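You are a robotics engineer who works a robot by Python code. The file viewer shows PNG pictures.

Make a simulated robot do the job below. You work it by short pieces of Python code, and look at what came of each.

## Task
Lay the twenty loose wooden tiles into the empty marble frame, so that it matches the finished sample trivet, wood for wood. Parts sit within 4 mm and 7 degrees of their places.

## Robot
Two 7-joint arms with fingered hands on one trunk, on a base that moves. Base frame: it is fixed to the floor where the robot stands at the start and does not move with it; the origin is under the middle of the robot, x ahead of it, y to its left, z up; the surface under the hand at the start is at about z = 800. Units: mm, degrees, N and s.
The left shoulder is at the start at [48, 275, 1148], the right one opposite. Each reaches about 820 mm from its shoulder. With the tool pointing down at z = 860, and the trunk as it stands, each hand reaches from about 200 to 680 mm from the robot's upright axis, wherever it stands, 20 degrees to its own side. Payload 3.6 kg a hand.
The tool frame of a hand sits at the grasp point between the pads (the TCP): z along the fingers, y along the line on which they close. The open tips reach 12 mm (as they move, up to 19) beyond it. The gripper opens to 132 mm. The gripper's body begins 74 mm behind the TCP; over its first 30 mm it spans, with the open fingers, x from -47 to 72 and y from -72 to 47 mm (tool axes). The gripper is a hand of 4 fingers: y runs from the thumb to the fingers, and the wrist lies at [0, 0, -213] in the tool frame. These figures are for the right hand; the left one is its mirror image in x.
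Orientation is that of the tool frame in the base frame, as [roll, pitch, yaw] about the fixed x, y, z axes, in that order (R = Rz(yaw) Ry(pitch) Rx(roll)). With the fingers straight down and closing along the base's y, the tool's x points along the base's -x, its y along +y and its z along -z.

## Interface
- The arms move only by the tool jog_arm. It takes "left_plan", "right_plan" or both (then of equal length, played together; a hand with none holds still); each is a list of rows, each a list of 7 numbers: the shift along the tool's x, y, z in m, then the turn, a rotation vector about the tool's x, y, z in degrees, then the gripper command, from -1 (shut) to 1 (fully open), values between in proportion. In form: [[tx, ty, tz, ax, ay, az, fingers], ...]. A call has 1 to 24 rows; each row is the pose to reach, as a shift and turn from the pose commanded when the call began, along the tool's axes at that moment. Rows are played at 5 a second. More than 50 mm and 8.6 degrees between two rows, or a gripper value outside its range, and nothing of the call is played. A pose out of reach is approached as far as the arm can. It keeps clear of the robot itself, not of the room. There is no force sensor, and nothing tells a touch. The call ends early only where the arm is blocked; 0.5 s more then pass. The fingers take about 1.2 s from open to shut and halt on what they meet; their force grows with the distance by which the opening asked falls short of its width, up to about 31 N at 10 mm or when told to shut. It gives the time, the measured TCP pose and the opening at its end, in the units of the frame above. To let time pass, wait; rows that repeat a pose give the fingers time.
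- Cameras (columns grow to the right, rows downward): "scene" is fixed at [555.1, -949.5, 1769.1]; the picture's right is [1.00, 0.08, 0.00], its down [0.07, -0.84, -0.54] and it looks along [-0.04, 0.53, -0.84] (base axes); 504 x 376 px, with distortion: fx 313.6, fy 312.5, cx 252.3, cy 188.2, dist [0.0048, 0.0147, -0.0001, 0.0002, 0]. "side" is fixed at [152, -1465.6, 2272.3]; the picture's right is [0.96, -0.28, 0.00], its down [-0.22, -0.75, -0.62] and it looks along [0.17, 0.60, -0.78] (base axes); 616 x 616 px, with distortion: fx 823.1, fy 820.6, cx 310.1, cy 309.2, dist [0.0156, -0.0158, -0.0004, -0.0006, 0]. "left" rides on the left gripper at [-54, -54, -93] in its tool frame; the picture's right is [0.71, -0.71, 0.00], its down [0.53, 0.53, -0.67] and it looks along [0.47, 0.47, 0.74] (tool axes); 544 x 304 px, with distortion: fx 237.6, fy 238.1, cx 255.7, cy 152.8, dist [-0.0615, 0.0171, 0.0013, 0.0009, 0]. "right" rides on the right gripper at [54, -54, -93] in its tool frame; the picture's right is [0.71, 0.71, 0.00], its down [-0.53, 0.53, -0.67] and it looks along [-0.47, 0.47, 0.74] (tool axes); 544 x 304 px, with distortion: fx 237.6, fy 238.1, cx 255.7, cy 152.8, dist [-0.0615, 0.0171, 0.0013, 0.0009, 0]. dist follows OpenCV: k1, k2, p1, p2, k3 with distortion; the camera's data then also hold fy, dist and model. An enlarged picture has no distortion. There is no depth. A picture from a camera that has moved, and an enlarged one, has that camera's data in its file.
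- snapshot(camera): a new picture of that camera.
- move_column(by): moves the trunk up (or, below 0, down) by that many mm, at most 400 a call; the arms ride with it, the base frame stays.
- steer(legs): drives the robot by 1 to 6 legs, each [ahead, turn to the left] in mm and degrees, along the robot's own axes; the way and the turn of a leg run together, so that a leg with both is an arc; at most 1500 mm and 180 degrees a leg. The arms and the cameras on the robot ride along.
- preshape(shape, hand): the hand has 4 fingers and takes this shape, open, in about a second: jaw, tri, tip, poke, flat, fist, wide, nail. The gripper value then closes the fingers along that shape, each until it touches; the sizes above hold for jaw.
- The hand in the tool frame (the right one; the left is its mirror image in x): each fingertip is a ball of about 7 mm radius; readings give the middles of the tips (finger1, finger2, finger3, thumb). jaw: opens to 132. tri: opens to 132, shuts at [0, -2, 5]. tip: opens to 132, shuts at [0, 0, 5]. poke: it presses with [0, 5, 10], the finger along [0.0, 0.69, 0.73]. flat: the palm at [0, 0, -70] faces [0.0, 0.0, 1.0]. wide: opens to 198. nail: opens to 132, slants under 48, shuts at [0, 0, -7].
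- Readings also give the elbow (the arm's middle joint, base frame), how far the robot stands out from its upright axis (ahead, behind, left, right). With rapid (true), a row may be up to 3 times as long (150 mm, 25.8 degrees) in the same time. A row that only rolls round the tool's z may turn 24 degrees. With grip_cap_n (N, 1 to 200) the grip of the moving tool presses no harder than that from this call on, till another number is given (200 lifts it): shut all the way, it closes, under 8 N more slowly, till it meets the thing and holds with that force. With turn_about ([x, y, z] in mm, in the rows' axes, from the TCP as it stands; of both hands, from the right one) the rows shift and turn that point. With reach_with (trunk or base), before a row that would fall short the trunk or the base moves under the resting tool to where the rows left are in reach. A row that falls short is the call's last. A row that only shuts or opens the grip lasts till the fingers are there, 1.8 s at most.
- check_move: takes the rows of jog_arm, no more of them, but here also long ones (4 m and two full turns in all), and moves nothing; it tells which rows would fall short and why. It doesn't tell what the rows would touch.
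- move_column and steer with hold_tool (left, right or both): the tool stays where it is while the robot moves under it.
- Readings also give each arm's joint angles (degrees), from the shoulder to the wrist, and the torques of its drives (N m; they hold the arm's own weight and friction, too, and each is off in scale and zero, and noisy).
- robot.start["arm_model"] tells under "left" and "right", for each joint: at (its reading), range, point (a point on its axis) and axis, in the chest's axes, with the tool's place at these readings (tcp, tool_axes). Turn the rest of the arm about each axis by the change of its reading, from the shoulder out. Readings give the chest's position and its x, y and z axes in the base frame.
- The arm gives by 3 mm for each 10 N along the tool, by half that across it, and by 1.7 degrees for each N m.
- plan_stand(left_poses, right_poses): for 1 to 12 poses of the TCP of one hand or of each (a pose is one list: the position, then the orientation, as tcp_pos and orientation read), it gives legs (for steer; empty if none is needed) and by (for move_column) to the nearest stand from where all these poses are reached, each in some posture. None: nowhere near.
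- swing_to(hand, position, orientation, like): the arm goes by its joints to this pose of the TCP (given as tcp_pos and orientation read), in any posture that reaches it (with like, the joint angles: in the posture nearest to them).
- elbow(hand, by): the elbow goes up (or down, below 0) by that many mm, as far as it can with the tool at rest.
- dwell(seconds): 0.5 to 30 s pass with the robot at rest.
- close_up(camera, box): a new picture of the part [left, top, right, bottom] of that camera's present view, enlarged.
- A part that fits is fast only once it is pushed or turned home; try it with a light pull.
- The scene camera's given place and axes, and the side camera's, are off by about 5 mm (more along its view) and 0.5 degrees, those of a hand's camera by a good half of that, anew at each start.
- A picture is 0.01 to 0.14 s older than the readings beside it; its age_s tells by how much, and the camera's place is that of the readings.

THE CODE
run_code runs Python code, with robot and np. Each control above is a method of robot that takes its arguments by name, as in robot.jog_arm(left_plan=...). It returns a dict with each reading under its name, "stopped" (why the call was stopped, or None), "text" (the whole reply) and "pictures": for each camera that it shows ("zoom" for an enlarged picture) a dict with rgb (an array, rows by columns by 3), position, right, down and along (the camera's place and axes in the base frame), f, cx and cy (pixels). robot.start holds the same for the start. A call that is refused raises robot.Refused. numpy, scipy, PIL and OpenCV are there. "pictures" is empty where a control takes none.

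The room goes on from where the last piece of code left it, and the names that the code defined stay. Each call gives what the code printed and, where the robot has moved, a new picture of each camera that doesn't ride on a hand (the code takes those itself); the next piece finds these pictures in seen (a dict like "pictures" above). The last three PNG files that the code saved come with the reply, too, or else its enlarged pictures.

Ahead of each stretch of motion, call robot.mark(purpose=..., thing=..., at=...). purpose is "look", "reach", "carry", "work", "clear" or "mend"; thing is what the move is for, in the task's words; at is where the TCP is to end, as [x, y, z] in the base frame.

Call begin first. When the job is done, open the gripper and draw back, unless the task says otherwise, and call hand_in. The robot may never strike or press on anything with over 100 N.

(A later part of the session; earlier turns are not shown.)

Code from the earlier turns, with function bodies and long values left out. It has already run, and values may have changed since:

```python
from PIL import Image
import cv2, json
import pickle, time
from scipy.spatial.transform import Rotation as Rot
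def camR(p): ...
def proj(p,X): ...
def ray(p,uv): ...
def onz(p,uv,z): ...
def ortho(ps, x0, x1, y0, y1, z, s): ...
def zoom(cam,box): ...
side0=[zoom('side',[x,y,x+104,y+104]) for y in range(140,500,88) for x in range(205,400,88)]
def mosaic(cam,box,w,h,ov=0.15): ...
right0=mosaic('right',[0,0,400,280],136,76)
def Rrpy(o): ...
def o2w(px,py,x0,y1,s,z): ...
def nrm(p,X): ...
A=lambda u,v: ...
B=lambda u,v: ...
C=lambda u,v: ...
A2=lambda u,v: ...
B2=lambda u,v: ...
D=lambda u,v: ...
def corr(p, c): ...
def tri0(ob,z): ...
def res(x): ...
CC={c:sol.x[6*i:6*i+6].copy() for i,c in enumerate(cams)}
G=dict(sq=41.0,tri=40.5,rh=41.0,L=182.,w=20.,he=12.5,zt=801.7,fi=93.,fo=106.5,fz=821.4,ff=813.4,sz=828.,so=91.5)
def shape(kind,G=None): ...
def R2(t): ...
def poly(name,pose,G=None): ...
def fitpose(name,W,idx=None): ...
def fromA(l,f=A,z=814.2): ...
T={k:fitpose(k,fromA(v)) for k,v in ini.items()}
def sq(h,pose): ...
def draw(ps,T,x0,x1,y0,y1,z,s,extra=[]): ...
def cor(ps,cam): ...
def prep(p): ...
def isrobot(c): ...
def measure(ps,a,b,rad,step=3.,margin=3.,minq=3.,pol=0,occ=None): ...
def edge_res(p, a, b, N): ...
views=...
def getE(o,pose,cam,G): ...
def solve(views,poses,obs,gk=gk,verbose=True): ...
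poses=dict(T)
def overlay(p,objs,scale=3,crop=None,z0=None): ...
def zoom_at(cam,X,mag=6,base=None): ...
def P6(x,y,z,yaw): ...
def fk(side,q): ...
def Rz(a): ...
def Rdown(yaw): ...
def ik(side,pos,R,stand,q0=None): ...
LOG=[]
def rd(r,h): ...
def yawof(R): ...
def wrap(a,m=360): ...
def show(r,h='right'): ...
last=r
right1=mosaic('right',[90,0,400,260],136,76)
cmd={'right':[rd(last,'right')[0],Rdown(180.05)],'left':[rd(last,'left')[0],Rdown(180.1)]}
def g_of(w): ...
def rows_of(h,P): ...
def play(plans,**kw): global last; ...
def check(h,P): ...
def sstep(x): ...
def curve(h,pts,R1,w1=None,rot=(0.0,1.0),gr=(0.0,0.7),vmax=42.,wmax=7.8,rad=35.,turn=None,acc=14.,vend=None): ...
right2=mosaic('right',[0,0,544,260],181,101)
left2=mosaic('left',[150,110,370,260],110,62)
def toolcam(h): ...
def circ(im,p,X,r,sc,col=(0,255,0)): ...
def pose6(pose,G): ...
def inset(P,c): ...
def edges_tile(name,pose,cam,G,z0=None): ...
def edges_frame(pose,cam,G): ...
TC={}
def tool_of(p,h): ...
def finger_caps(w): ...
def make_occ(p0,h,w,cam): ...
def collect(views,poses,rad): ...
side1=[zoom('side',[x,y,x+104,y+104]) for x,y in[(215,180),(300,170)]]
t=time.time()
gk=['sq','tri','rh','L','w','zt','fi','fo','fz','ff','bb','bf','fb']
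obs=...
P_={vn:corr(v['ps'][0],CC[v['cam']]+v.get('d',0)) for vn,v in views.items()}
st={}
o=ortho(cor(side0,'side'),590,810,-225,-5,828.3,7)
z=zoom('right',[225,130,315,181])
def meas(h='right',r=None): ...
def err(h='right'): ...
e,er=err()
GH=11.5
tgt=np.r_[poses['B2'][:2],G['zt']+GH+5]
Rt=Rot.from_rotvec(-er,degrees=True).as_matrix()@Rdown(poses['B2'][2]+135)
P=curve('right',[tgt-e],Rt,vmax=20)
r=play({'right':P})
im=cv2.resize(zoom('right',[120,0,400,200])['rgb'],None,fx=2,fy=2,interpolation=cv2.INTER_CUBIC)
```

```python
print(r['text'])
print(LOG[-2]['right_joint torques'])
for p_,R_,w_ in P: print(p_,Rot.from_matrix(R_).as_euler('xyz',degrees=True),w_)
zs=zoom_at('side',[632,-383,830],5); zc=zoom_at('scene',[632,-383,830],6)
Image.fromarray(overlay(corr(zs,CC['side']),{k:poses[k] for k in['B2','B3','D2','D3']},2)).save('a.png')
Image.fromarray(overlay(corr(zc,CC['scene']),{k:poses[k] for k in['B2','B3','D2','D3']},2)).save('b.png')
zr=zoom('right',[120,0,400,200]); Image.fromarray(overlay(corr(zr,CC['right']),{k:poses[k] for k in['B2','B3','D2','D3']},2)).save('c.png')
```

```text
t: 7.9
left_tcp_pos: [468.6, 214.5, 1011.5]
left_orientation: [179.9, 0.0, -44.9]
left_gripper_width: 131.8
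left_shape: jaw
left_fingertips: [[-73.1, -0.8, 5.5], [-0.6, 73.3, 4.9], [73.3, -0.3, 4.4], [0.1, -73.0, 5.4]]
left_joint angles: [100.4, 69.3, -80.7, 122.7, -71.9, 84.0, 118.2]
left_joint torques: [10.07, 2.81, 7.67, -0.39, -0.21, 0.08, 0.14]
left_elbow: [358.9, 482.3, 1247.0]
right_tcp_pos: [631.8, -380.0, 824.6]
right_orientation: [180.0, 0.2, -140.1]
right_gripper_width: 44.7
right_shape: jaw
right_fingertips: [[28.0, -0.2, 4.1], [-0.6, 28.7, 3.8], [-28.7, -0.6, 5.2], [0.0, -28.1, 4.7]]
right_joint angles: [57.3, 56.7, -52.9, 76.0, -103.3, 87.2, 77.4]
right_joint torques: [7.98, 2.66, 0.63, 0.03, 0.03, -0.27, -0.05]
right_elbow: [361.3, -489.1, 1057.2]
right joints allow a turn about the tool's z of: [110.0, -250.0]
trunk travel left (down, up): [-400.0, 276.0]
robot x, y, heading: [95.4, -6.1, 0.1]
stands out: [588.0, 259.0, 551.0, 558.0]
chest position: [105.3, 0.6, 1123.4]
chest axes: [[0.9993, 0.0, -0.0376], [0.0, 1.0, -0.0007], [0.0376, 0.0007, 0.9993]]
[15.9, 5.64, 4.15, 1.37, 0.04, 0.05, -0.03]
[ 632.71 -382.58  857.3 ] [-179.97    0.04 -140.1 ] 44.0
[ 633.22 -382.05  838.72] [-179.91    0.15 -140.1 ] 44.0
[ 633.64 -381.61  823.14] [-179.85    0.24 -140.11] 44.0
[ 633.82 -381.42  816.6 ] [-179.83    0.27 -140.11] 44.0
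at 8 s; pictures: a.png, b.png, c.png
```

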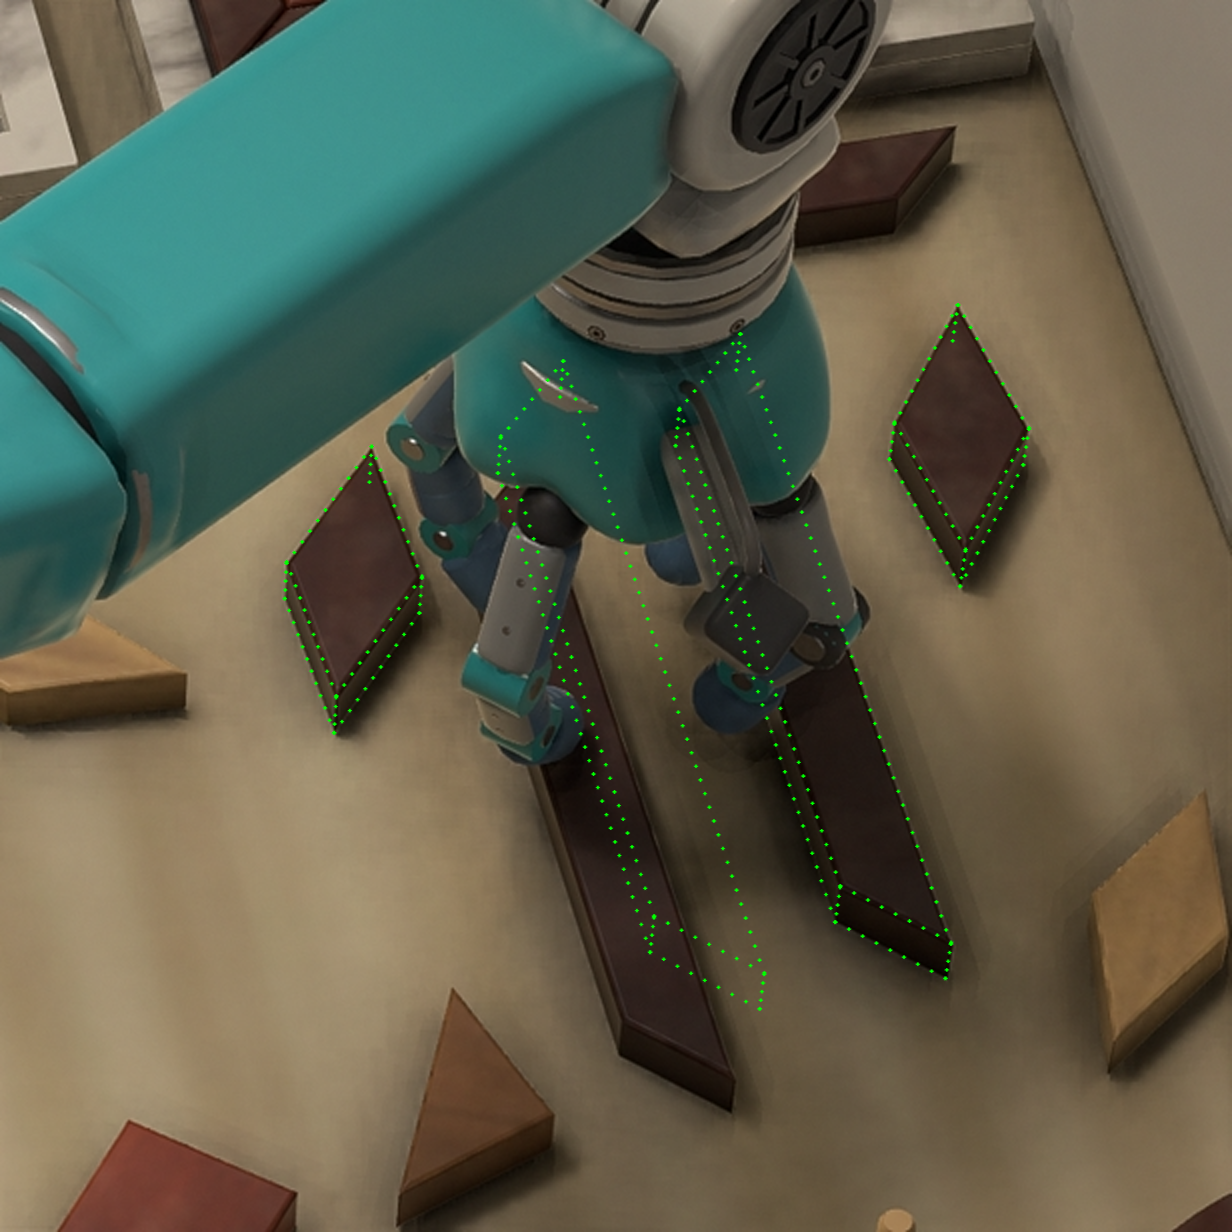

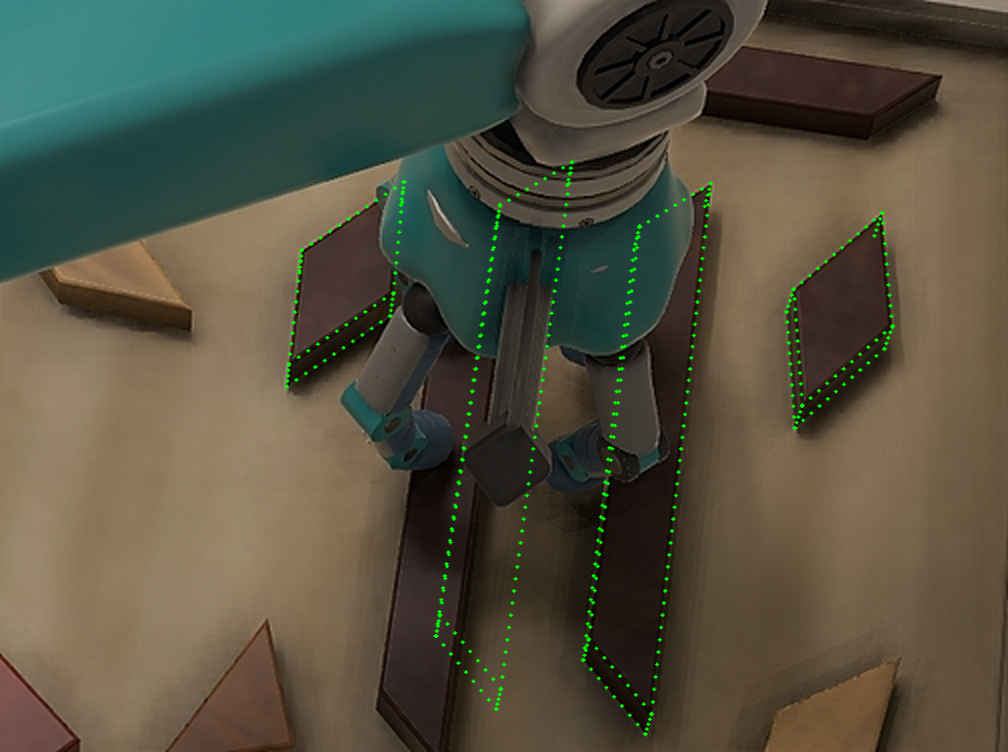

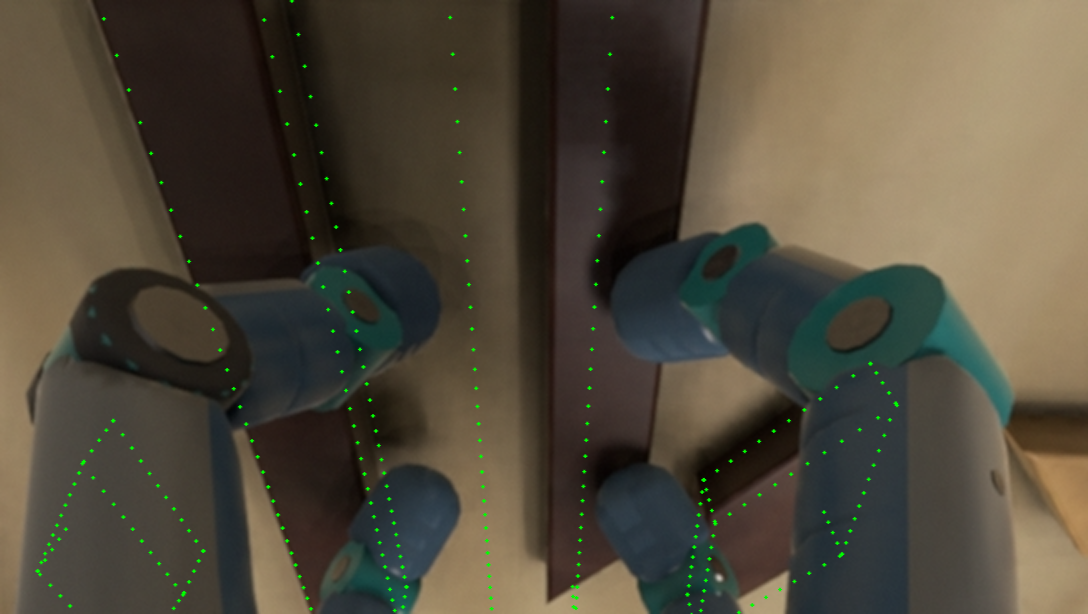

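```python
# ---- scene model with occlusion ----
def solids(st):
    out=[]
    for k,pose in st.items():
        if k=='FR':
            R=Rz(pose[2]); t=np.r_[pose[:2],0]; fi,fo=G['fi'],G['fo']
            for nm,lo,hi in [('F0',[-fo,-fo,G['zt']],[fo,fo,G['ff']]),('F1',[-fo,-fo,G['ff']],[fo,-fi,G['fz']]),('F1',[-fo,fi,G['ff']],[fo,fo,G['fz']]),('F1',[-fo,-fo,G['ff']],[-fi,fo,G['fz']]),('F1',[fi,-fo,G['ff']],[fo,fo,G['fz']])]:
                N=np.r_[np.eye(3),-np.eye(3)]@R.T; d=np.r_[hi,-np.array(lo)]+N@t; out.append((nm,N,d,t+[0,0,815],160))
        else:
            t,R=pose6(pose,G); P=shape(k[0]); _,n=inset(P,0); c,h=G['c'],G['h']
            dl=(n*P).sum(1)
            N=np.r_[[[0,0,1],[0,0,-1]],np.c_[n,np.zeros(len(n))],np.c_[n,np.ones(len(n))]/2**.5]; d=np.r_[h,0,dl,(dl+h-c)/2**.5]
            N=N@R.T; out.append((k,N,d+N@t,t,100 if k[0]=='B' else 45))
    return out
def cast(sol,o,V):
    best=np.where(V[:,2]<0,(G['zt']-o[2])/np.minimum(V[:,2],-1e-6),1e9); lab=np.zeros(len(V),int); face=np.zeros(len(V),int)
    for i,(nm,N,d,c,rad) in enumerate(sol):
        den=V@N.T; num=d-N@o; t=num/np.where(abs(den)<1e-9,1e-9,den)
        tin=np.where(den<0,t,-1e9); tout=np.where(den>=0,t,1e9).min(1); f=tin.argmax(1); tin=tin.max(1)
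        hit=(tin<tout)&(tin>0)&(tin<best); best[hit]=tin[hit]; lab[hit]=i+1
        if nm[0]!='F': k=(len(N)-2)//2; f=np.where(f>=2+k,0,f)
        elif nm=='F1': lab[hit]=[s[0] for s in sol].index('F1')+1
        face[hit]=f[hit]
    return best,lab,face
def visible_fn(sol,cam,a,b,rad,occ):
    d=(b-a)/np.linalg.norm(b-a); offs=np.array([-rad-.5,-.45,.45,rad+.5])
    def bad(X):
        if occ is not None and occ(X): return True
        v=X-cam; L=np.linalg.norm(v); n=np.cross(v/L,d); n/=np.linalg.norm(n)
        V=X+offs[:,None]*n-cam; V/=np.linalg.norm(V,axis=1,keepdims=True)
        t,lab,face=cast(sol,cam,V); key=lab*100+face
        if key[0]!=key[1] or key[2]!=key[3] or key[1]==key[2]: return True
        return min(t[1],t[2])<L-3.5
    return bad
def mkview(cam,ps,w=None): 
    for p in ps: prep(p)
    return dict(cam=cam,ps=ps,w=w,d=np.zeros(6))
def vcam(v,i=0): return corr(v['ps'][i],CC[v['cam']]+v['d'])
def collect2(vs,st,names,rad):
    sol=solids(st); obs=[]
    for vi,v in enumerate(vs):
        ps=[vcam(v,i) for i in range(len(v['ps']))]; cam=ps[0]['position']
        occ=make_occ(v['ps'][0],v['cam'],v['w'],cam) if v['w'] is not None else v.get('occ')
        for o in names:
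            for ei,(tag,a,b,fr) in enumerate(getE(o,st[o],cam,G)):
                w=1; mg=2.5; stp=2.5 if o!='FR' and o[0]!='B' else 4
                if tag[0]=='top' and fr>-0.01: w=.4
                elif tag[0]=='ver':
                    if fr<0.2: continue
                    mg=2.;stp=1.6
                elif tag[0] in('bot','fb','ff'):
                    if fr<0.1 or tag[0]=='fb': continue
                    w=.3 if not(o!='FR' and len(st[o])>3 and st[o][3]>G['ff']+4) else .8
                m=measure(ps,a,b,rad,step=stp,margin=mg,pol=1,occ=visible_fn(sol,cam,a,b,rad,occ),minq=1.5)
                if len(m)>=2: obs.append((vi,o,ei,tag,np.array([x[1] for x in m]),w))
    return obs
def fit(vs,st,free,use,rads=(2.,1.,.6),camsig={},verbose=True):
    """free: name -> prior sigmas for its pose parameters (0 = fixed). st is updated in place."""
    p0={k:np.array(st[k],float) for k in free}; names=list(dict.fromkeys(list(free)+list(use)))
    sg=[np.array(camsig.get(v['cam'],[.45,.45,.45,.08,.08,.08] if v['cam'] in('left','right') else [.3,.3,.3,.003,.003,.01])) for v in vs]
    prior0=np.concatenate([np.zeros(6*len(vs))]+[p0[k] for k in free]); psig=np.concatenate(sg+[np.maximum(np.array(free[k],float),1e-4) for k in free])
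    def unpack(x):
        s=dict(st); i=6*len(vs)
        for k in free: s[k]=x[i:i+len(p0[k])]; i+=len(p0[k])
        return s
    x=np.concatenate([v['d'] for v in vs]+[p0[k] for k in free])
    for rad in rads:
        obs=collect2(vs,st,names,rad); grp={}
        for ob in obs: grp.setdefault((ob[0],ob[1]),[]).append(ob)
        if not obs: print('no edges'); return None
        idx={}; i=6*len(vs)
        for k in free: idx[k]=list(range(i,i+len(p0[k]))); i+=len(p0[k])
        def g(x,vi,o,l):
            P=corr(vs[vi]['ps'][0],CC[vs[vi]['cam']]+x[6*vi:6*vi+6]); E=getE(o,x[idx[o]] if o in idx else st[o],P['position'],G)
            s=0.25 if vs[vi]['cam'] in('left','right') else 0.3
            return np.concatenate([edge_res(P,E[ob[2]][1],E[ob[2]][2],ob[4])*ob[5]/s for ob in l])
        for it in range(5):
            H=np.diag(1/psig**2); b=(x-prior0)/psig**2; RR={}
            for (vi,o),l in grp.items():
                r=g(x,vi,o,l); cols=list(range(6*vi,6*vi+6))+idx.get(o,[]); J=np.zeros((len(r),len(cols)))
                for j,c in enumerate(cols):
                    xx=x.copy(); xx[c]+=1e-4; J[:,j]=(g(xx,vi,o,l)-r)/1e-4
                sc=max(1.,rad*2.5/(1+it)) if rad>.8 else .8
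                w=1/(1+(r/sc)**2); H[np.ix_(cols,cols)]+=J.T@(J*w[:,None]); b[cols]+=J.T@(w*r); RR[(vs[vi]['cam'],o)]=r
            x=x-np.linalg.solve(H,b)
        s=unpack(x)
        for k in free: st[k]=s[k].copy()
        for i,v in enumerate(vs): v['d']=x[6*i:6*i+6].copy()
    sd=np.sqrt(np.diag(np.linalg.inv(H)))
    if verbose:
        for k in free: print(' ',k,st[k],'moved',st[k]-p0[k],'sd',sd[idx[k]])
        print('  edges',{f'{c[:2]}:{o}':(len(r),round(float(np.median(abs(r)))*.25,2)) for (c,o),r in RR.items()})
        for v in vs:
            if v['w'] is not None: print('  ',v['cam'],'d',v['d'])
    return obs
def over(v,i,st,names,scale=2,crop=None,p=None):
    p=corr(p if p is not None else v['ps'][i],CC[v['cam']]+v['d']); sol=solids(st)
    im=cv2.resize(p['rgb'],None,fx=scale,fy=scale,interpolation=cv2.INTER_CUBIC); cam=p['position']
    for o in names:
        for tag,a,b,fr in getE(o,st[o],cam,G):
            if tag[0] in('bot','fb','ff','ver') and fr<0: continue
            L=np.linalg.norm(b-a); X=a+(b-a)*np.linspace(0,1,int(L/3)+2)[:,None]; X=X[(X-cam)@p['along']>10]
            if not len(X): continue
            D=np.linalg.norm(X-cam,axis=1); t,_,_=cast(sol,cam,(X-cam)/D[:,None])
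            for u in (proj(p,X[t>D-2])+.5)*scale-.5:
                if abs(u).max()<1e4: cv2.circle(im,tuple(np.round(u*16).astype(int).tolist()),16,(0,255,0),-1,cv2.LINE_AA,4)
    return im
ST={k:np.array(v) for k,v in poses.items()}
ST['B2']=ST['B2']+[-14.5,-21,0]
vr=mkview('right',mosaic('right',[120,0,400,200],160,90),44); vs_=mkview('side',[zs]); vc=mkview('scene',[zc])
hand=make_occ(vr['ps'][0],'right',44,vcam(vs_)['position'])
vs_['occ']=lambda X:X[1]>-415; vc['occ']=lambda X:X[1]>-425
t=time.time(); fit([vr,vs_,vc],ST,{'B2':[5,5,3]},['B3'],rads=(3,1.5,.7)); print(time.time()-t)
Image.fromarray(np.vstack([over(vr,0,ST,['B2','B3'],p=zr)[:,:1000],over(vs_,0,ST,['B2','B3'])[600:,100:1100]])).save('a.png')
```

```text
B2 [ 616.45 -407.54   85.19] moved [-1.87 -3.92  0.22] sd [0.11 0.35 0.1 ]
  edges {'ri:B2': (47, 0.07), 'ri:B3': (39, 0.04), 'si:B2': (68, 0.08), 'si:B3': (53, 0.05), 'sc:B2': (35, 0.24), 'sc:B3': (31, 0.13)}
   right d [ 1.39  1.21 -1.07 -0.07  0.03  0.07]
1.9233131408691406
at 8 s; pictures: a.png
```

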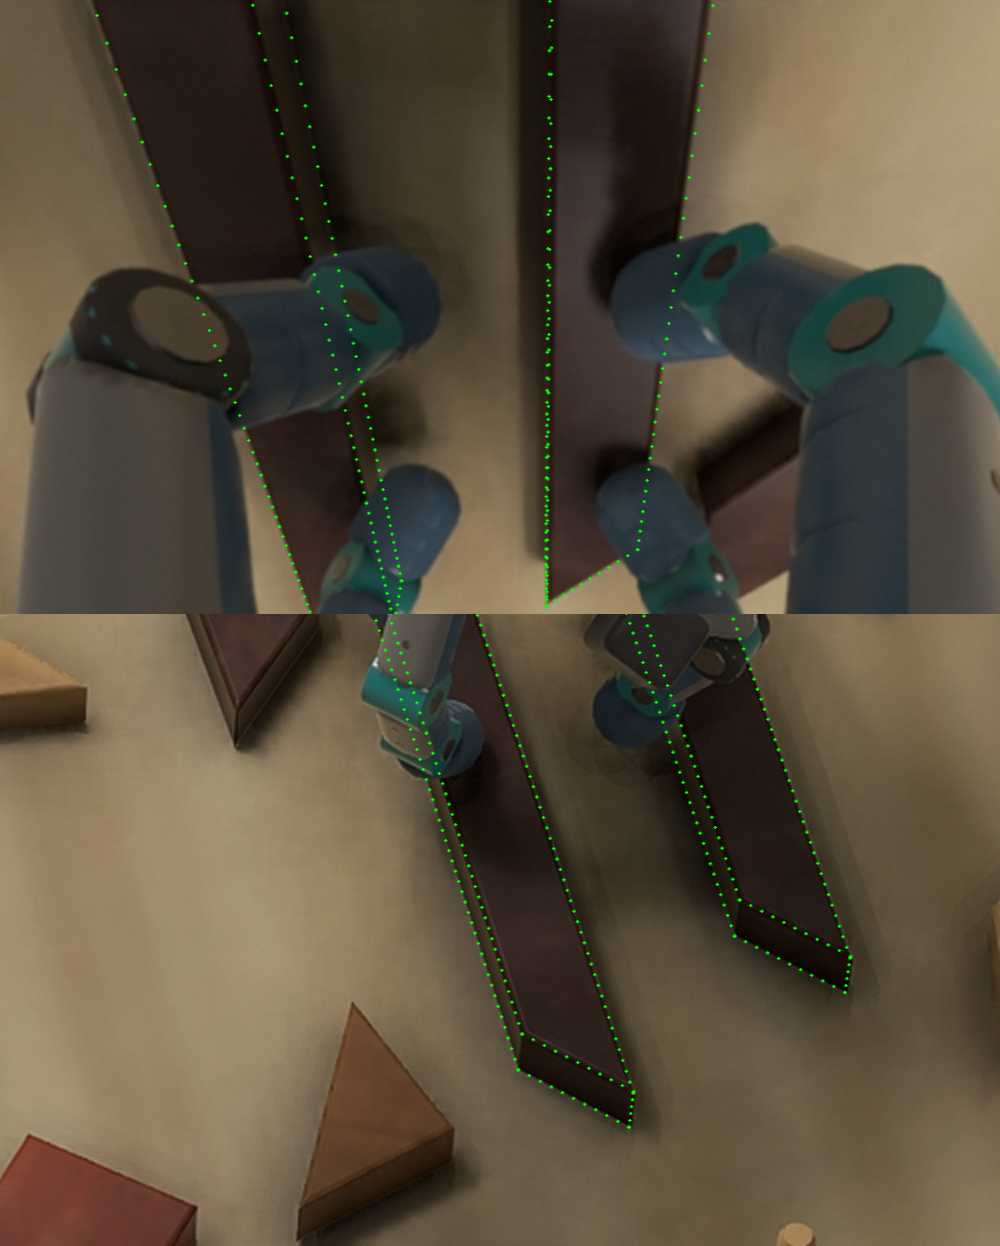

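```python
bias={'right':np.array([-1.,-1.2,1.4]),'left':np.zeros(3)}
tgt=np.r_[ST['B2'][:2],835.]
robot.mark(purpose='mend',thing='first dark border strip, which has shifted',at=[float(x) for x in np.r_[tgt[:2],818]])
Rt=Rot.from_rotvec([0,-.15,-.1],degrees=True).as_matrix()@Rdown(ST['B2'][2]+135)
p0=cmd['right'][0]
P=curve('right',[[p0[0],p0[1],835],tgt-bias['right']],Rt,vmax=12,acc=6,rad=5)
r=play({'right':P}); show(r); print(len(P),tgt,meas()[0],err(),r['right_joint torques'])
vr=mkview('right',mosaic('right',[120,0,400,200],160,90),44)
fit([vr],ST,{'B2':[2,2,2]},['B3','D2'],rads=(2,1,.6))
Image.fromarray(over(vr,0,ST,['B2','B3','D2'],p=zoom('right',[120,0,400,200]))).save('a.png')
```

```text
t 9.6 stop None right tcp [617.0, -404.1, 834.7] [180.0, 0.2, -140.1] w 43.6 q [55.3, 61.5, -51.6, 79.8, -101.6, 87.3, 76.5]
   tips [[29.2, 0.1, 5.6], [0.5, 29.2, 5.8], [-28.7, -0.6, 5.2], [0.0, -28.1, 4.7]] base [95.4, -6.1, 0.1] chest [105.8, 0.8, 1122.6]
6 [ 616.45 -407.54  835.  ] [ 617.69 -404.77  834.54] (array([0.24, 1.57, 0.94]), array([ 0.05,  0.  , -0.04])) [14.1, 6.23, 4.13, 1.5, -0.01, -0.09, -0.02]
  B2 [ 616.45 -407.69   85.36] moved [ 0.   -0.14  0.17] sd [0.1  0.47 0.09]
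  edges {'ri:B2': (66, 0.05), 'ri:B3': (37, 0.08), 'ri:D2': (20, 0.12)}
   right d [ 0.64  0.8  -0.95 -0.06  0.08 -0.01]
at 10 s; pictures: scene, side, a.png
```

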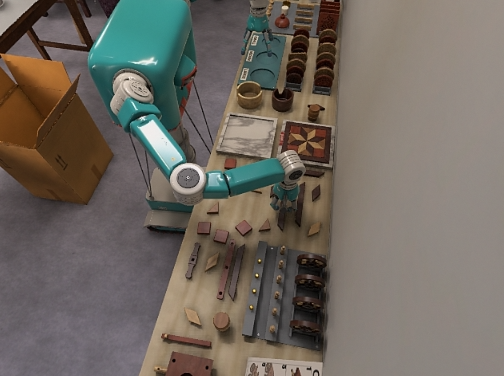

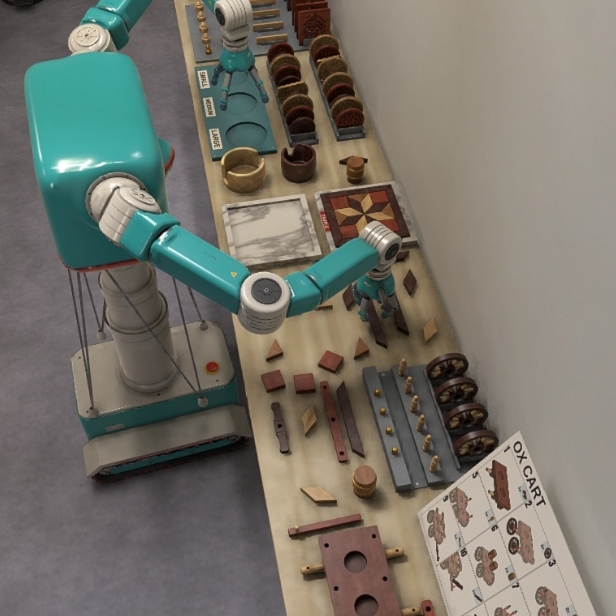

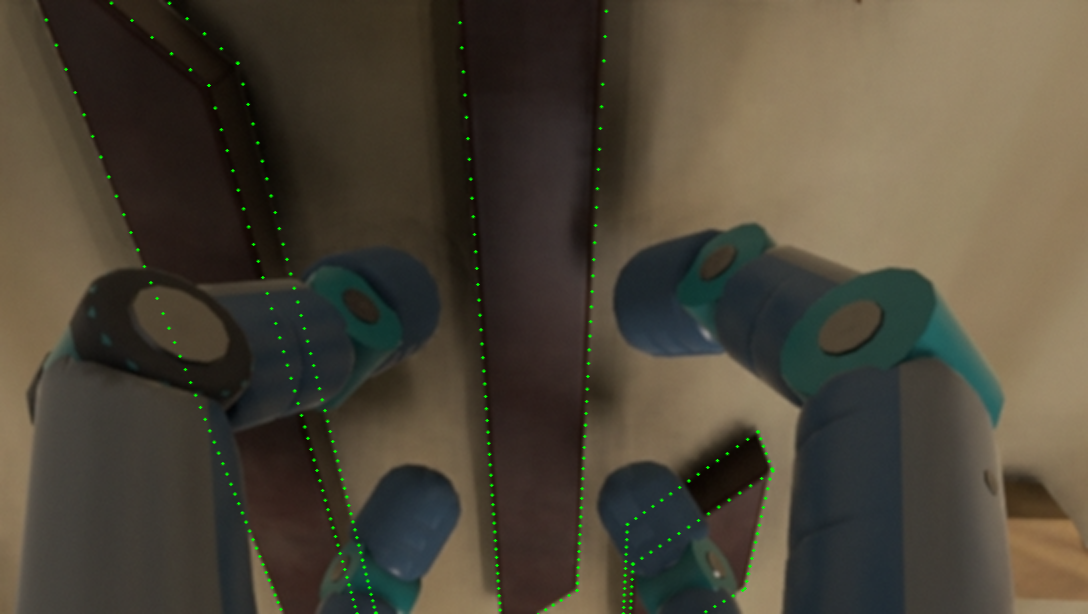

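```python
def true_tool(v): return tool_of(corr(v['ps'][0],v['d']),v['cam'])
HYS=[]
def shift_to(h,now,goal):
    """command that takes the true pose now to goal"""
    p=cmd[h][0]+(goal[0]-now[0]); R=goal[1]@now[1].T@cmd[h][1]; return p,R
now=true_tool(vr); print(now[0],Rot.from_matrix(now[1]).as_euler('xyz',degrees=True))
goal=(np.r_[ST['B2'][:2],G['zt']+17],Rdown(ST['B2'][2]+135))
robot.mark(purpose='reach',thing='first dark border strip',at=[float(x) for x in goal[0]])
p,R=shift_to('right',now,goal)
P=curve('right',[p-[0,0,.3]],R,vmax=10,acc=6)
r=play({'right':P}); show(r); print(len(P),goal[0],meas()[0],err(),r['right_joint torques'])
vr=mkview('right',mosaic('right',[120,0,400,200],160,90),44)
fit([vr],ST,{'B2':[2,2,2]},['B3','D2'],rads=(2,1,.6)); now=true_tool(vr); print(now[0],Rot.from_matrix(now[1]).as_euler('xyz',degrees=True))
Image.fromarray(over(vr,0,ST,['B2','B3','D2'],p=zoom('right',[120,0,400,200]))).save('a.png')
```

```text
[ 617.56 -405.32  835.69] [ 179.98    0.14 -139.89]
t 10.7 stop None right tcp [615.6, -409.3, 816.0] [-179.9, 0.2, -140.1] w 43.6 q [53.8, 61.0, -52.2, 78.8, -102.4, 85.3, 75.6]
   tips [[29.2, 0.1, 5.6], [0.5, 29.2, 5.8], [-28.7, -0.6, 5.2], [0.0, -28.1, 4.7]] base [95.4, -6.1, 0.1] chest [105.8, 0.7, 1122.6]
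4 [ 616.45 -407.69  818.5 ] [ 616.32 -409.72  816.24] (array([-0.02, -1.01,  0.14]), array([ 0.16, -0.06, -0.31])) [14.22, 5.66, 4.02, 1.16, 0.0, -0.06, -0.05]
  B2 [ 617.06 -407.87   85.29] moved [ 0.6  -0.18 -0.06] sd [0.25 1.99 0.1 ]
  edges {'ri:B2': (55, 0.08), 'ri:B3': (24, 0.1), 'ri:D2': (4, 0.06)}
   right d [ 0.67  0.28 -0.55 -0.    0.05  0.02]
[ 616.26 -410.23  817.08] [ 180.      0.09 -139.95]
at 11 s; pictures: scene, side, a.png
```

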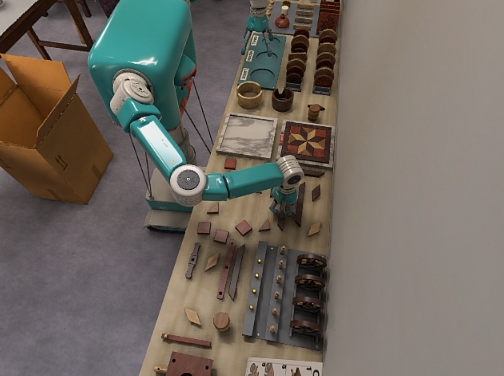

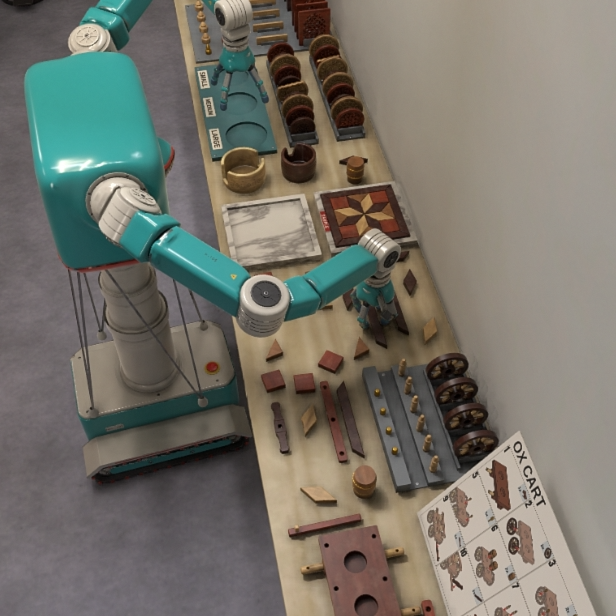

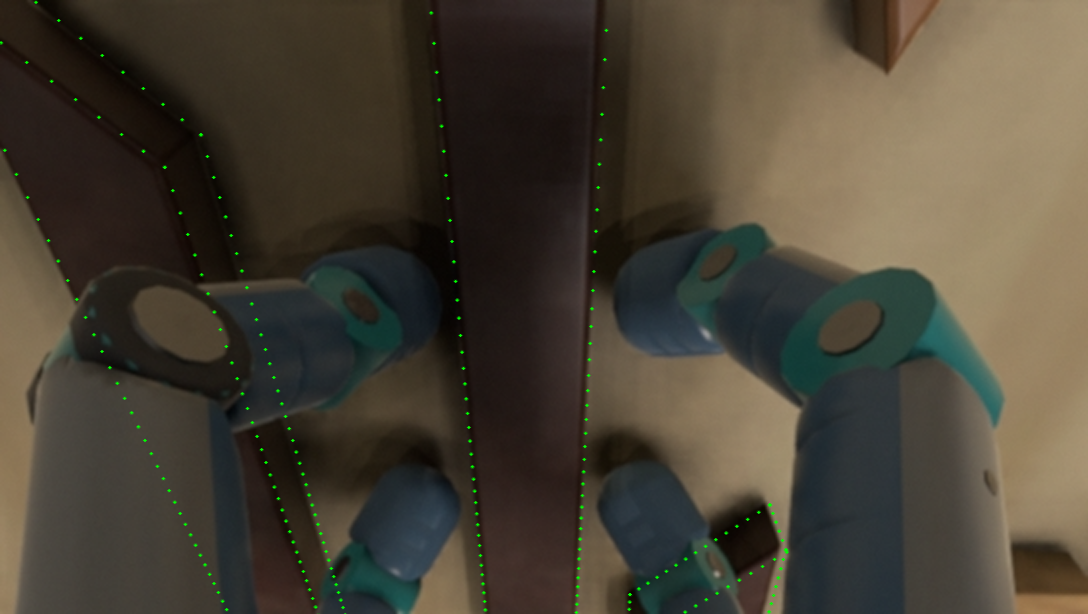

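```python
def close(h,cap=10):
    p,R=cmd[h]; r=play({h:[(p,R,0.)]},grip_cap_n=cap); show(r,h); return r
r=close('right')
vr=mkview('right',mosaic('right',[120,0,400,200],160,90),33)
ST['B2']=np.r_[ST['B2'],G['zt'],0,0]
fit([vr],ST,{'B2':[2,.5,2,.1,.1,.1]},['B3'],rads=(2,1,.6)); now=true_tool(vr); print(now[0],Rot.from_matrix(now[1]).as_euler('xyz',degrees=True))
Image.fromarray(over(vr,0,ST,['B2','B3','D2'],p=zoom('right',[120,0,400,200]))).save('a.png')
```

```text
t 11.8 stop None right tcp [615.7, -409.3, 816.0] [-179.9, 0.2, -140.1] w 29.8 q [53.8, 61.0, -52.2, 78.8, -102.4, 85.3, 75.7]
   tips [[21.0, 0.1, 4.8], [-0.3, 19.8, 4.8], [-22.8, 0.0, 4.9], [0.2, -21.0, 5.2]] base [95.4, -6.1, 0.1] chest [105.9, 0.7, 1122.6]
  B2 [ 617.54 -407.89   84.3   801.49    0.01   -0.  ] moved [ 0.48 -0.01 -1.   -0.01  0.01 -0.  ] sd [0.24 0.5  0.11 0.1  0.1  0.1 ]
  edges {'ri:B2': (40, 0.12), 'ri:B3': (22, 0.13)}
   right d [ 0.52  0.01 -0.07  0.    0.04  0.01]
[ 616.56 -410.12  816.54] [-179.99    0.1  -139.96]
at 12 s; pictures: scene, side, a.png
```

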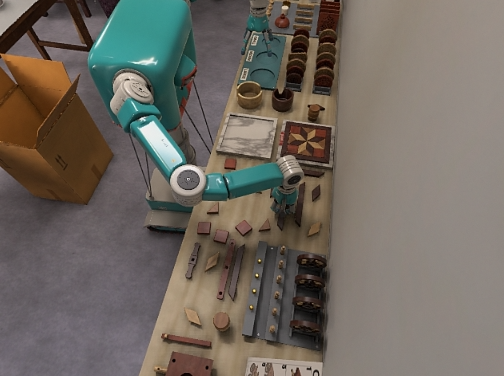

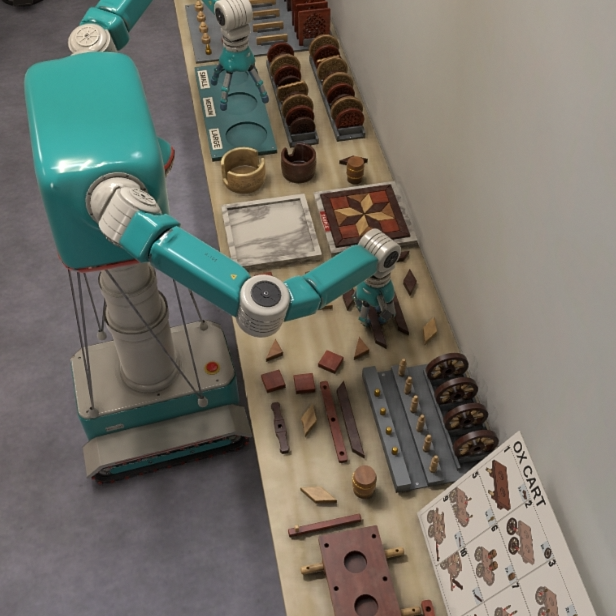

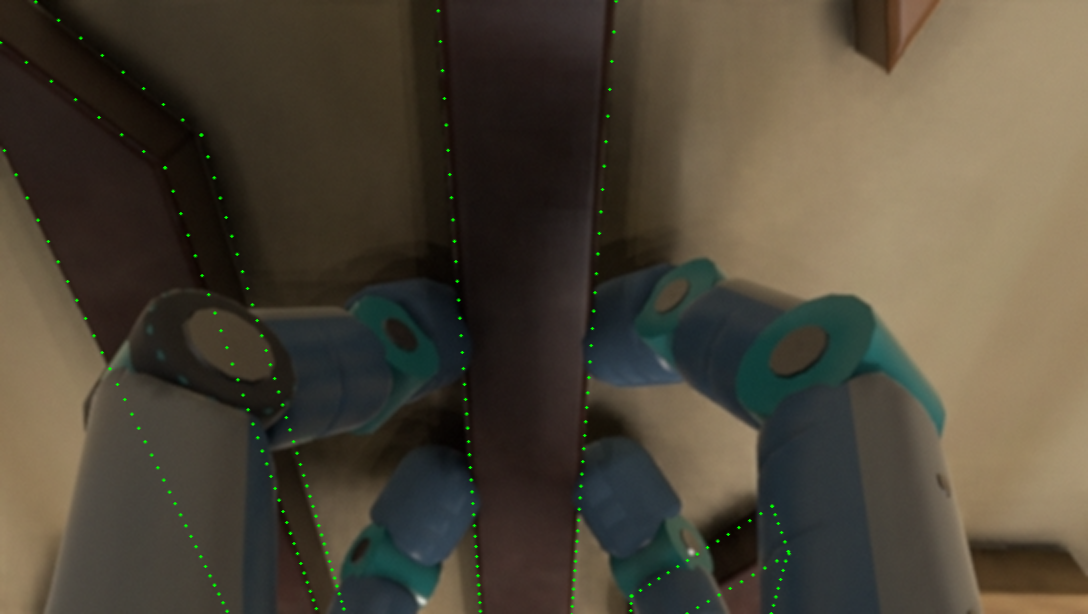

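```python
def to6(t,R):
    th=np.degrees(np.arctan2(R[1,0]-R[0,1],R[0,0]+R[1,1])); rv=Rot.from_matrix(R@Rz(-th)).as_rotvec(degrees=True)
    return np.array([t[0],t[1],th,t[2],rv[0],rv[1]])
def inhand(tool,pose):
    t,R=pose6(pose,G); return tool[1].T@(t-tool[0]),tool[1].T@R
def held_pose(tool,H): return to6(tool[0]+tool[1]@H[0],tool[1]@H[1])
def tool_for(pose,H):
    t,R=pose6(pose,G); Rt=R@H[1].T; return t-Rt@H[0],Rt
def f2w(u,v,th,z):
    F=ST['FR']; return np.r_[F[:2]+R2(F[2])@[u,v],F[2]+th,z,0,0]
def w2f(pose):
    F=ST['FR']; return np.r_[R2(-F[2])@(pose[:2]-F[:2]),wrap(pose[2]-F[2]),pose[3:]]
def eul(R): return Rot.from_matrix(R).as_euler('xyz',degrees=True)
def fl(x): return [round(float(a),1) for a in x]
H=inhand(now,ST['B2']); print(H[0])
goal=tool_for(f2w(80.3,0,90,830),H)
robot.mark(purpose='carry',thing='dark border strip, to the far side of the frame',at=fl(goal[0]-[0,0,11]))
p0=cmd['right'][0]; g=goal[0]-[0,0,.8]
P=curve('right',[[p0[0],p0[1],868],[g[0],g[1],868],g],goal[1],0,rad=25,vmax=36)
r=play({'right':P}); show(r); print(len(P),goal[0],meas()[0],err())
vr=mkview('right',mosaic('right',[100,0,420,260],140,79),31)
vl=mkview('left',mosaic('left',[185,150,325,240],90,50),132); vl['d']=views['left2']['d'].copy()
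ST['B2']=held_pose(true_tool(vr),H)
Image.fromarray(np.vstack([over(vr,0,ST,['B2','FR'],p=zoom('right',[40,0,500,260])),over(vl,0,ST,['B2','FR'],p=zoom('left',[185,150,325,240]))])).save('a.png')
```

```text
[-2.16  1.08 15.06]
t 15.1 stop None right tcp [539.5, -104.0, 846.9] [179.9, 0.0, -139.6] w 29.1 q [66.1, 32.8, -60.3, 97.8, -108.3, 97.0, 122.4]
   tips [[20.2, -0.7, 4.0], [-0.1, 18.9, 4.6], [-20.6, 0.9, 4.1], [0.8, -20.2, 4.8]] base [95.4, -6.1, 0.1] chest [105.8, 0.7, 1122.6]
14 [ 540.7  -102.05  845.06] [ 539.78 -103.18  846.8 ] (array([-0.92, -1.13,  2.54]), array([ 0.03,  0.09, -0.29]))
at 15 s; pictures: scene, side, a.png
```

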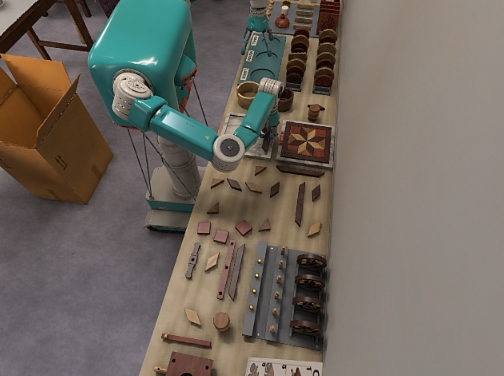

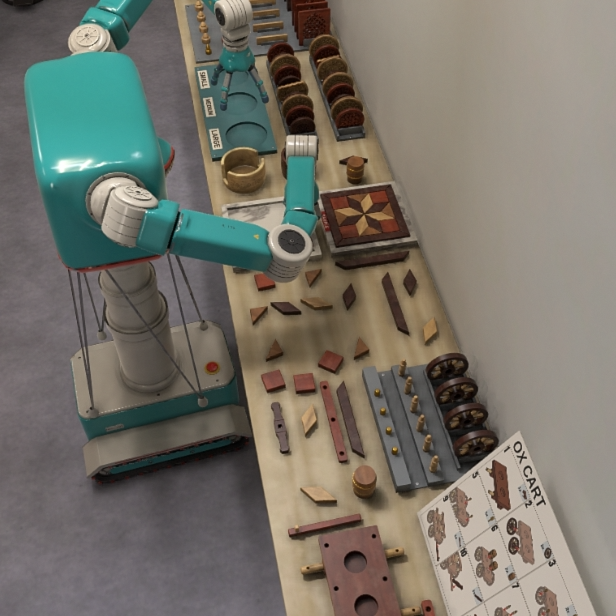

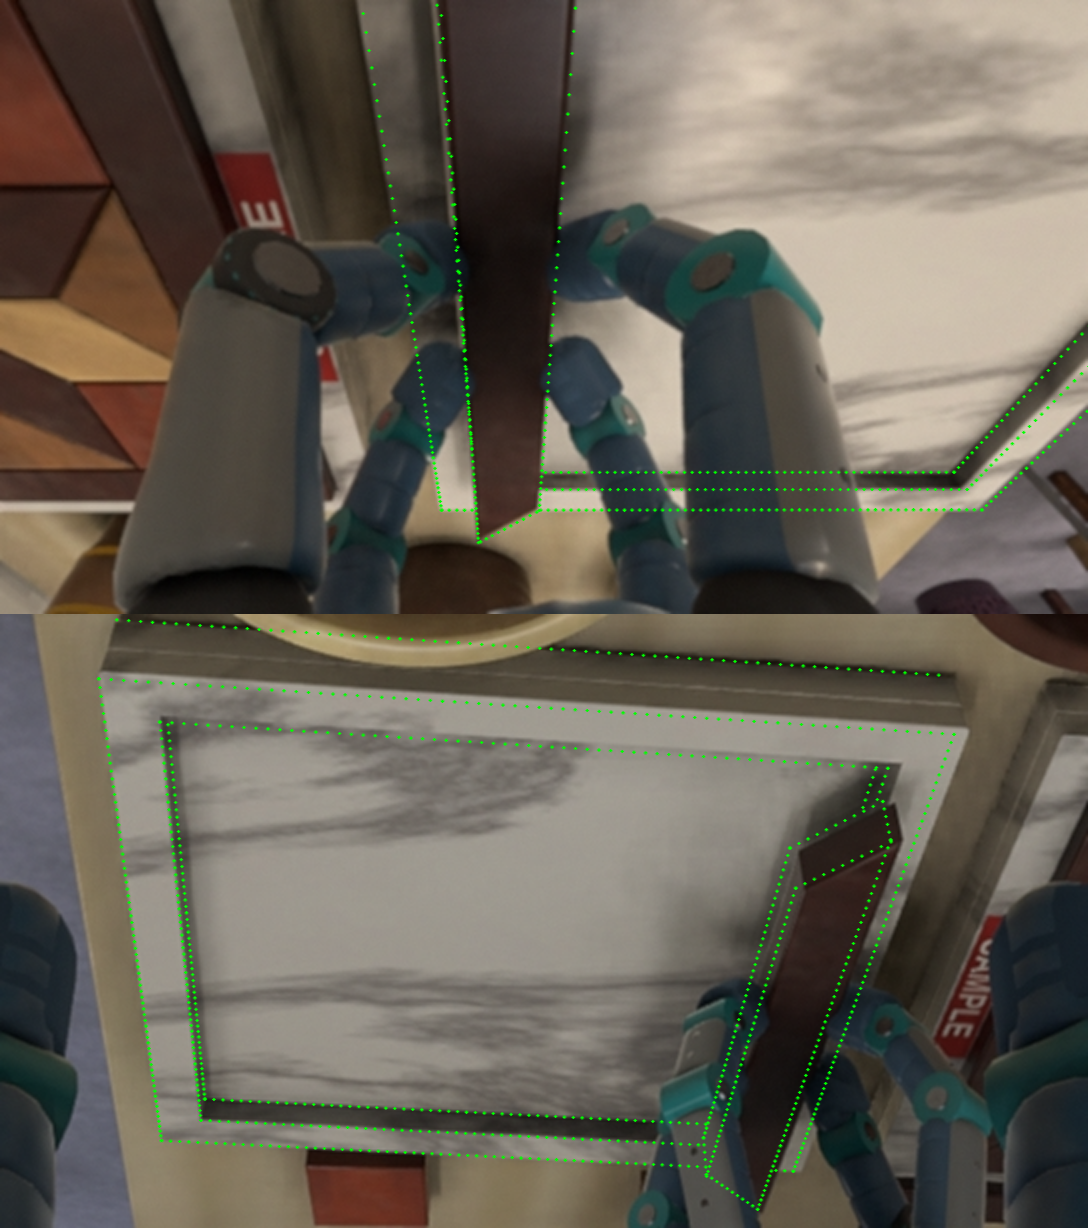

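```python
vl2=mkview('left',left2,132)
for v in (vl2,vl):
    v['d']=np.zeros(6)
    fit([v],ST if v is vl else {k:x for k,x in ST.items() if k!='B2'},{},['FR'],rads=(4,3,2,1,.6),camsig={'left':[4,4,6,.4,.4,.4]})
Image.fromarray(np.vstack([over(vl2,0,{k:x for k,x in ST.items() if k!='B2'},['FR','S1','T1'],p=left2[4]),over(vl,0,ST,['B2','FR','S1'],p=zoom('left',[185,150,325,240]))])).save('a.png')
print(CC['left'], left2[0]['position'], vl['ps'][0]['position'])
```

```text
edges {'le:FR': (513, 0.05)}
   left d [-2.88  1.09  8.02 -0.12  0.1   0.02]
  edges {'le:FR': (395, 0.07)}
   left d [ 0.02  4.81  1.41  0.45 -0.07  0.1 ]
[ 3.59  0.46 -2.18  0.01 -0.08 -0.05] [ 471.8  291.8 1102.9] [ 471.7  291.6 1103.3]
at 15 s; pictures: a.png
```

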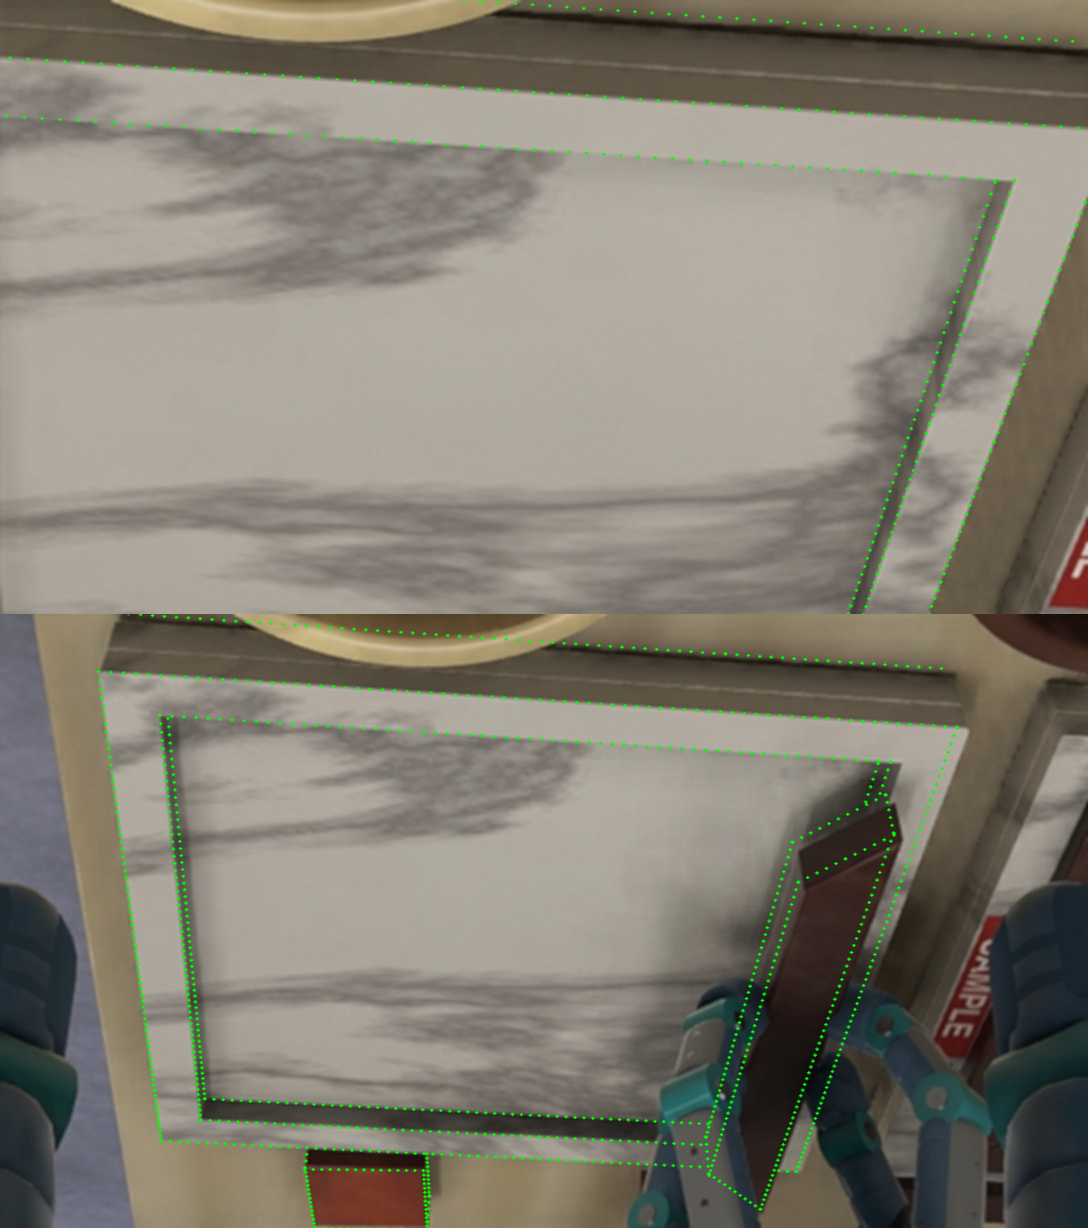

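```python
CC['left']=CC['left']+vl2['d']
for vn in('left0','left1','left2'): views[vn]['d']=np.zeros(6)
ST0={k:np.array(v) for k,v in poses.items()}
views['right3']=dict(cam='right',ps=vr['ps']+mosaic('right',[400,100,544,260],144,81),objs=['FR'],w=31,st={'FR':poses['FR'],'B2':ST['B2']})
views['left2']['objs']=['FR','T2','D1','L1','D2','S1']
def collect_all(views,poses,rad):
    obs=[]
    for vn,v in views.items():
        for p in v['ps']: prep(p)
        vv=dict(cam=v['cam'],ps=v['ps'],d=v.get('d',np.zeros(6)),w=v.get('w',132) if v['cam'] in('left','right') else None)
        st=dict(poses) if 'st' not in v else {**v['st'],'FR':poses['FR']}
        for ob in collect2([vv],st,v['objs'],rad):
            if ob[1]=='D4' and (ob[3][0]=='bot' or (ob[3][0]=='top' and ob[5]<1)): continue
            obs.append((vn,)+ob[1:])
    return obs
gk=['sq','tri','rh','L','w','zt','fi','fo','fz','ff','bb','bf']
t=time.time()
for rad in (3,1.5,.7):
    obs=collect_all(views,poses,rad); solve(views,poses,obs,gk,verbose=rad<1); print(time.time()-t)
for vn,v in views.items(): print(vn,v.get('d'))
for k in poses: print(k,poses[k],poses[k]-ST0[k])
```

```text
20.878188133239746
41.41421127319336
n 7017 mad mm 0.052860346111741396
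{'sq': 41.21, 'tri': 40.72, 'rh': 40.89, 'L': 183.23, 'w': 20.14, 'zt': 801.81, 'fi': 92.86, 'fo': 106.6, 'fz': 822.36, 'ff': 814.51, 'bb': 0.33, 'bf': 4.94}
[[-1.68 -2.96 -0.81 -0.14 -0.19 -0.71]
 [-1.35 -1.03  0.62 -0.09  0.28  0.22]
 [ 2.    0.54  0.74 -0.12 -0.33  0.47]
 [ 1.12  0.73  3.3  -0.14 -0.09  0.09]]
sd cams [[1.11 1.02 1.82 0.02 0.04 0.05]
 [1.64 1.18 2.39 0.02 0.04 0.05]
 [0.53 1.12 1.23 0.03 0.05 0.05]
 [0.41 1.07 1.2  0.05 0.06 0.06]] sd FR [0.31 0.31 0.06] zt 1.570236560095249
62.43358492851257
side0 None
scene0 None
right0 [ 0.31 -0.39 -0.32  0.06  0.03  0.03]
left0 [ 0.66 -0.24 -0.24  0.03  0.12  0.05]
right1 [-0.03  0.07  0.49 -0.08  0.02  0.03]
left1 [-0.63  0.12  0.2  -0.06 -0.14 -0.04]
side1 None
right2 [-0.24  0.32  0.03 -0.   -0.07 -0.05]
left2 [-0.    0.13  0.07  0.01  0.02 -0.  ]
right3 [ 0.01  0.01 -0.2   0.02 -0.01  0.03]
S1 [ 408.98 -239.35   -1.22] [-1.23  0.45 -0.22]
S2 [ 355.23 -514.42    3.2 ] [-2.24 -0.43 -0.18]
S3 [ 416.98 -539.16   -8.77] [-2.13 -0.69 -0.12]
S4 [ 487.54 -501.76   45.3 ] [-1.67 -0.82 -0.14]
T1 [ 519.12 -257.03   44.09] [-0.83  0.07 -0.1 ]
T2 [ 366.89 -328.31   39.53] [-1.65  0.29 -0.09]
T3 [ 378.95 -440.24 -126.13] [-1.93 -0.19 -0.17]
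T4 [ 560.29 -488.34 -120.31] [-1.37 -0.94 -0.18]
D1 [ 434.45 -331.18  -37.18] [-1.44  0.02 -0.11]
D2 [ 583.27 -339.64   65.48] [-0.82 -0.41 -0.15]
D3 [ 732.61 -338.8    70.42] [-0.26 -0.91 -0.13]
L1 [ 505.04 -337.61  -31.18] [-1.15 -0.18 -0.14]
L2 [ 723.93 -484.44   52.49] [-0.81 -1.43 -0.18]
L3 [ 401.05 -628.11   61.55] [-2.32 -1.03  0.05]
L4 [ 370.71 -793.91  -38.71] [-2.9 -1.7 -0.6]
B1 [ 673.5  -250.83  174.7 ] [-0.21 -0.33 -0.17]
B2 [ 632.04 -383.45   84.79] [-0.78 -0.83 -0.17]
B3 [ 674.73 -387.3    84.73] [-0.58 -0.91 -0.19]
B4 [ 479.94 -649.2    84.96] [-2.18 -1.48 -0.1 ]
D4 [740.72  99.62 -11.51] [ 1.02  0.64 -0.14]
FR [461.12 -91.94  -5.21] [-0.55  0.78 -0.15]
at 15 s; pictures: 219_zoom.png, 220_zoom.png, 221_zoom.png
```

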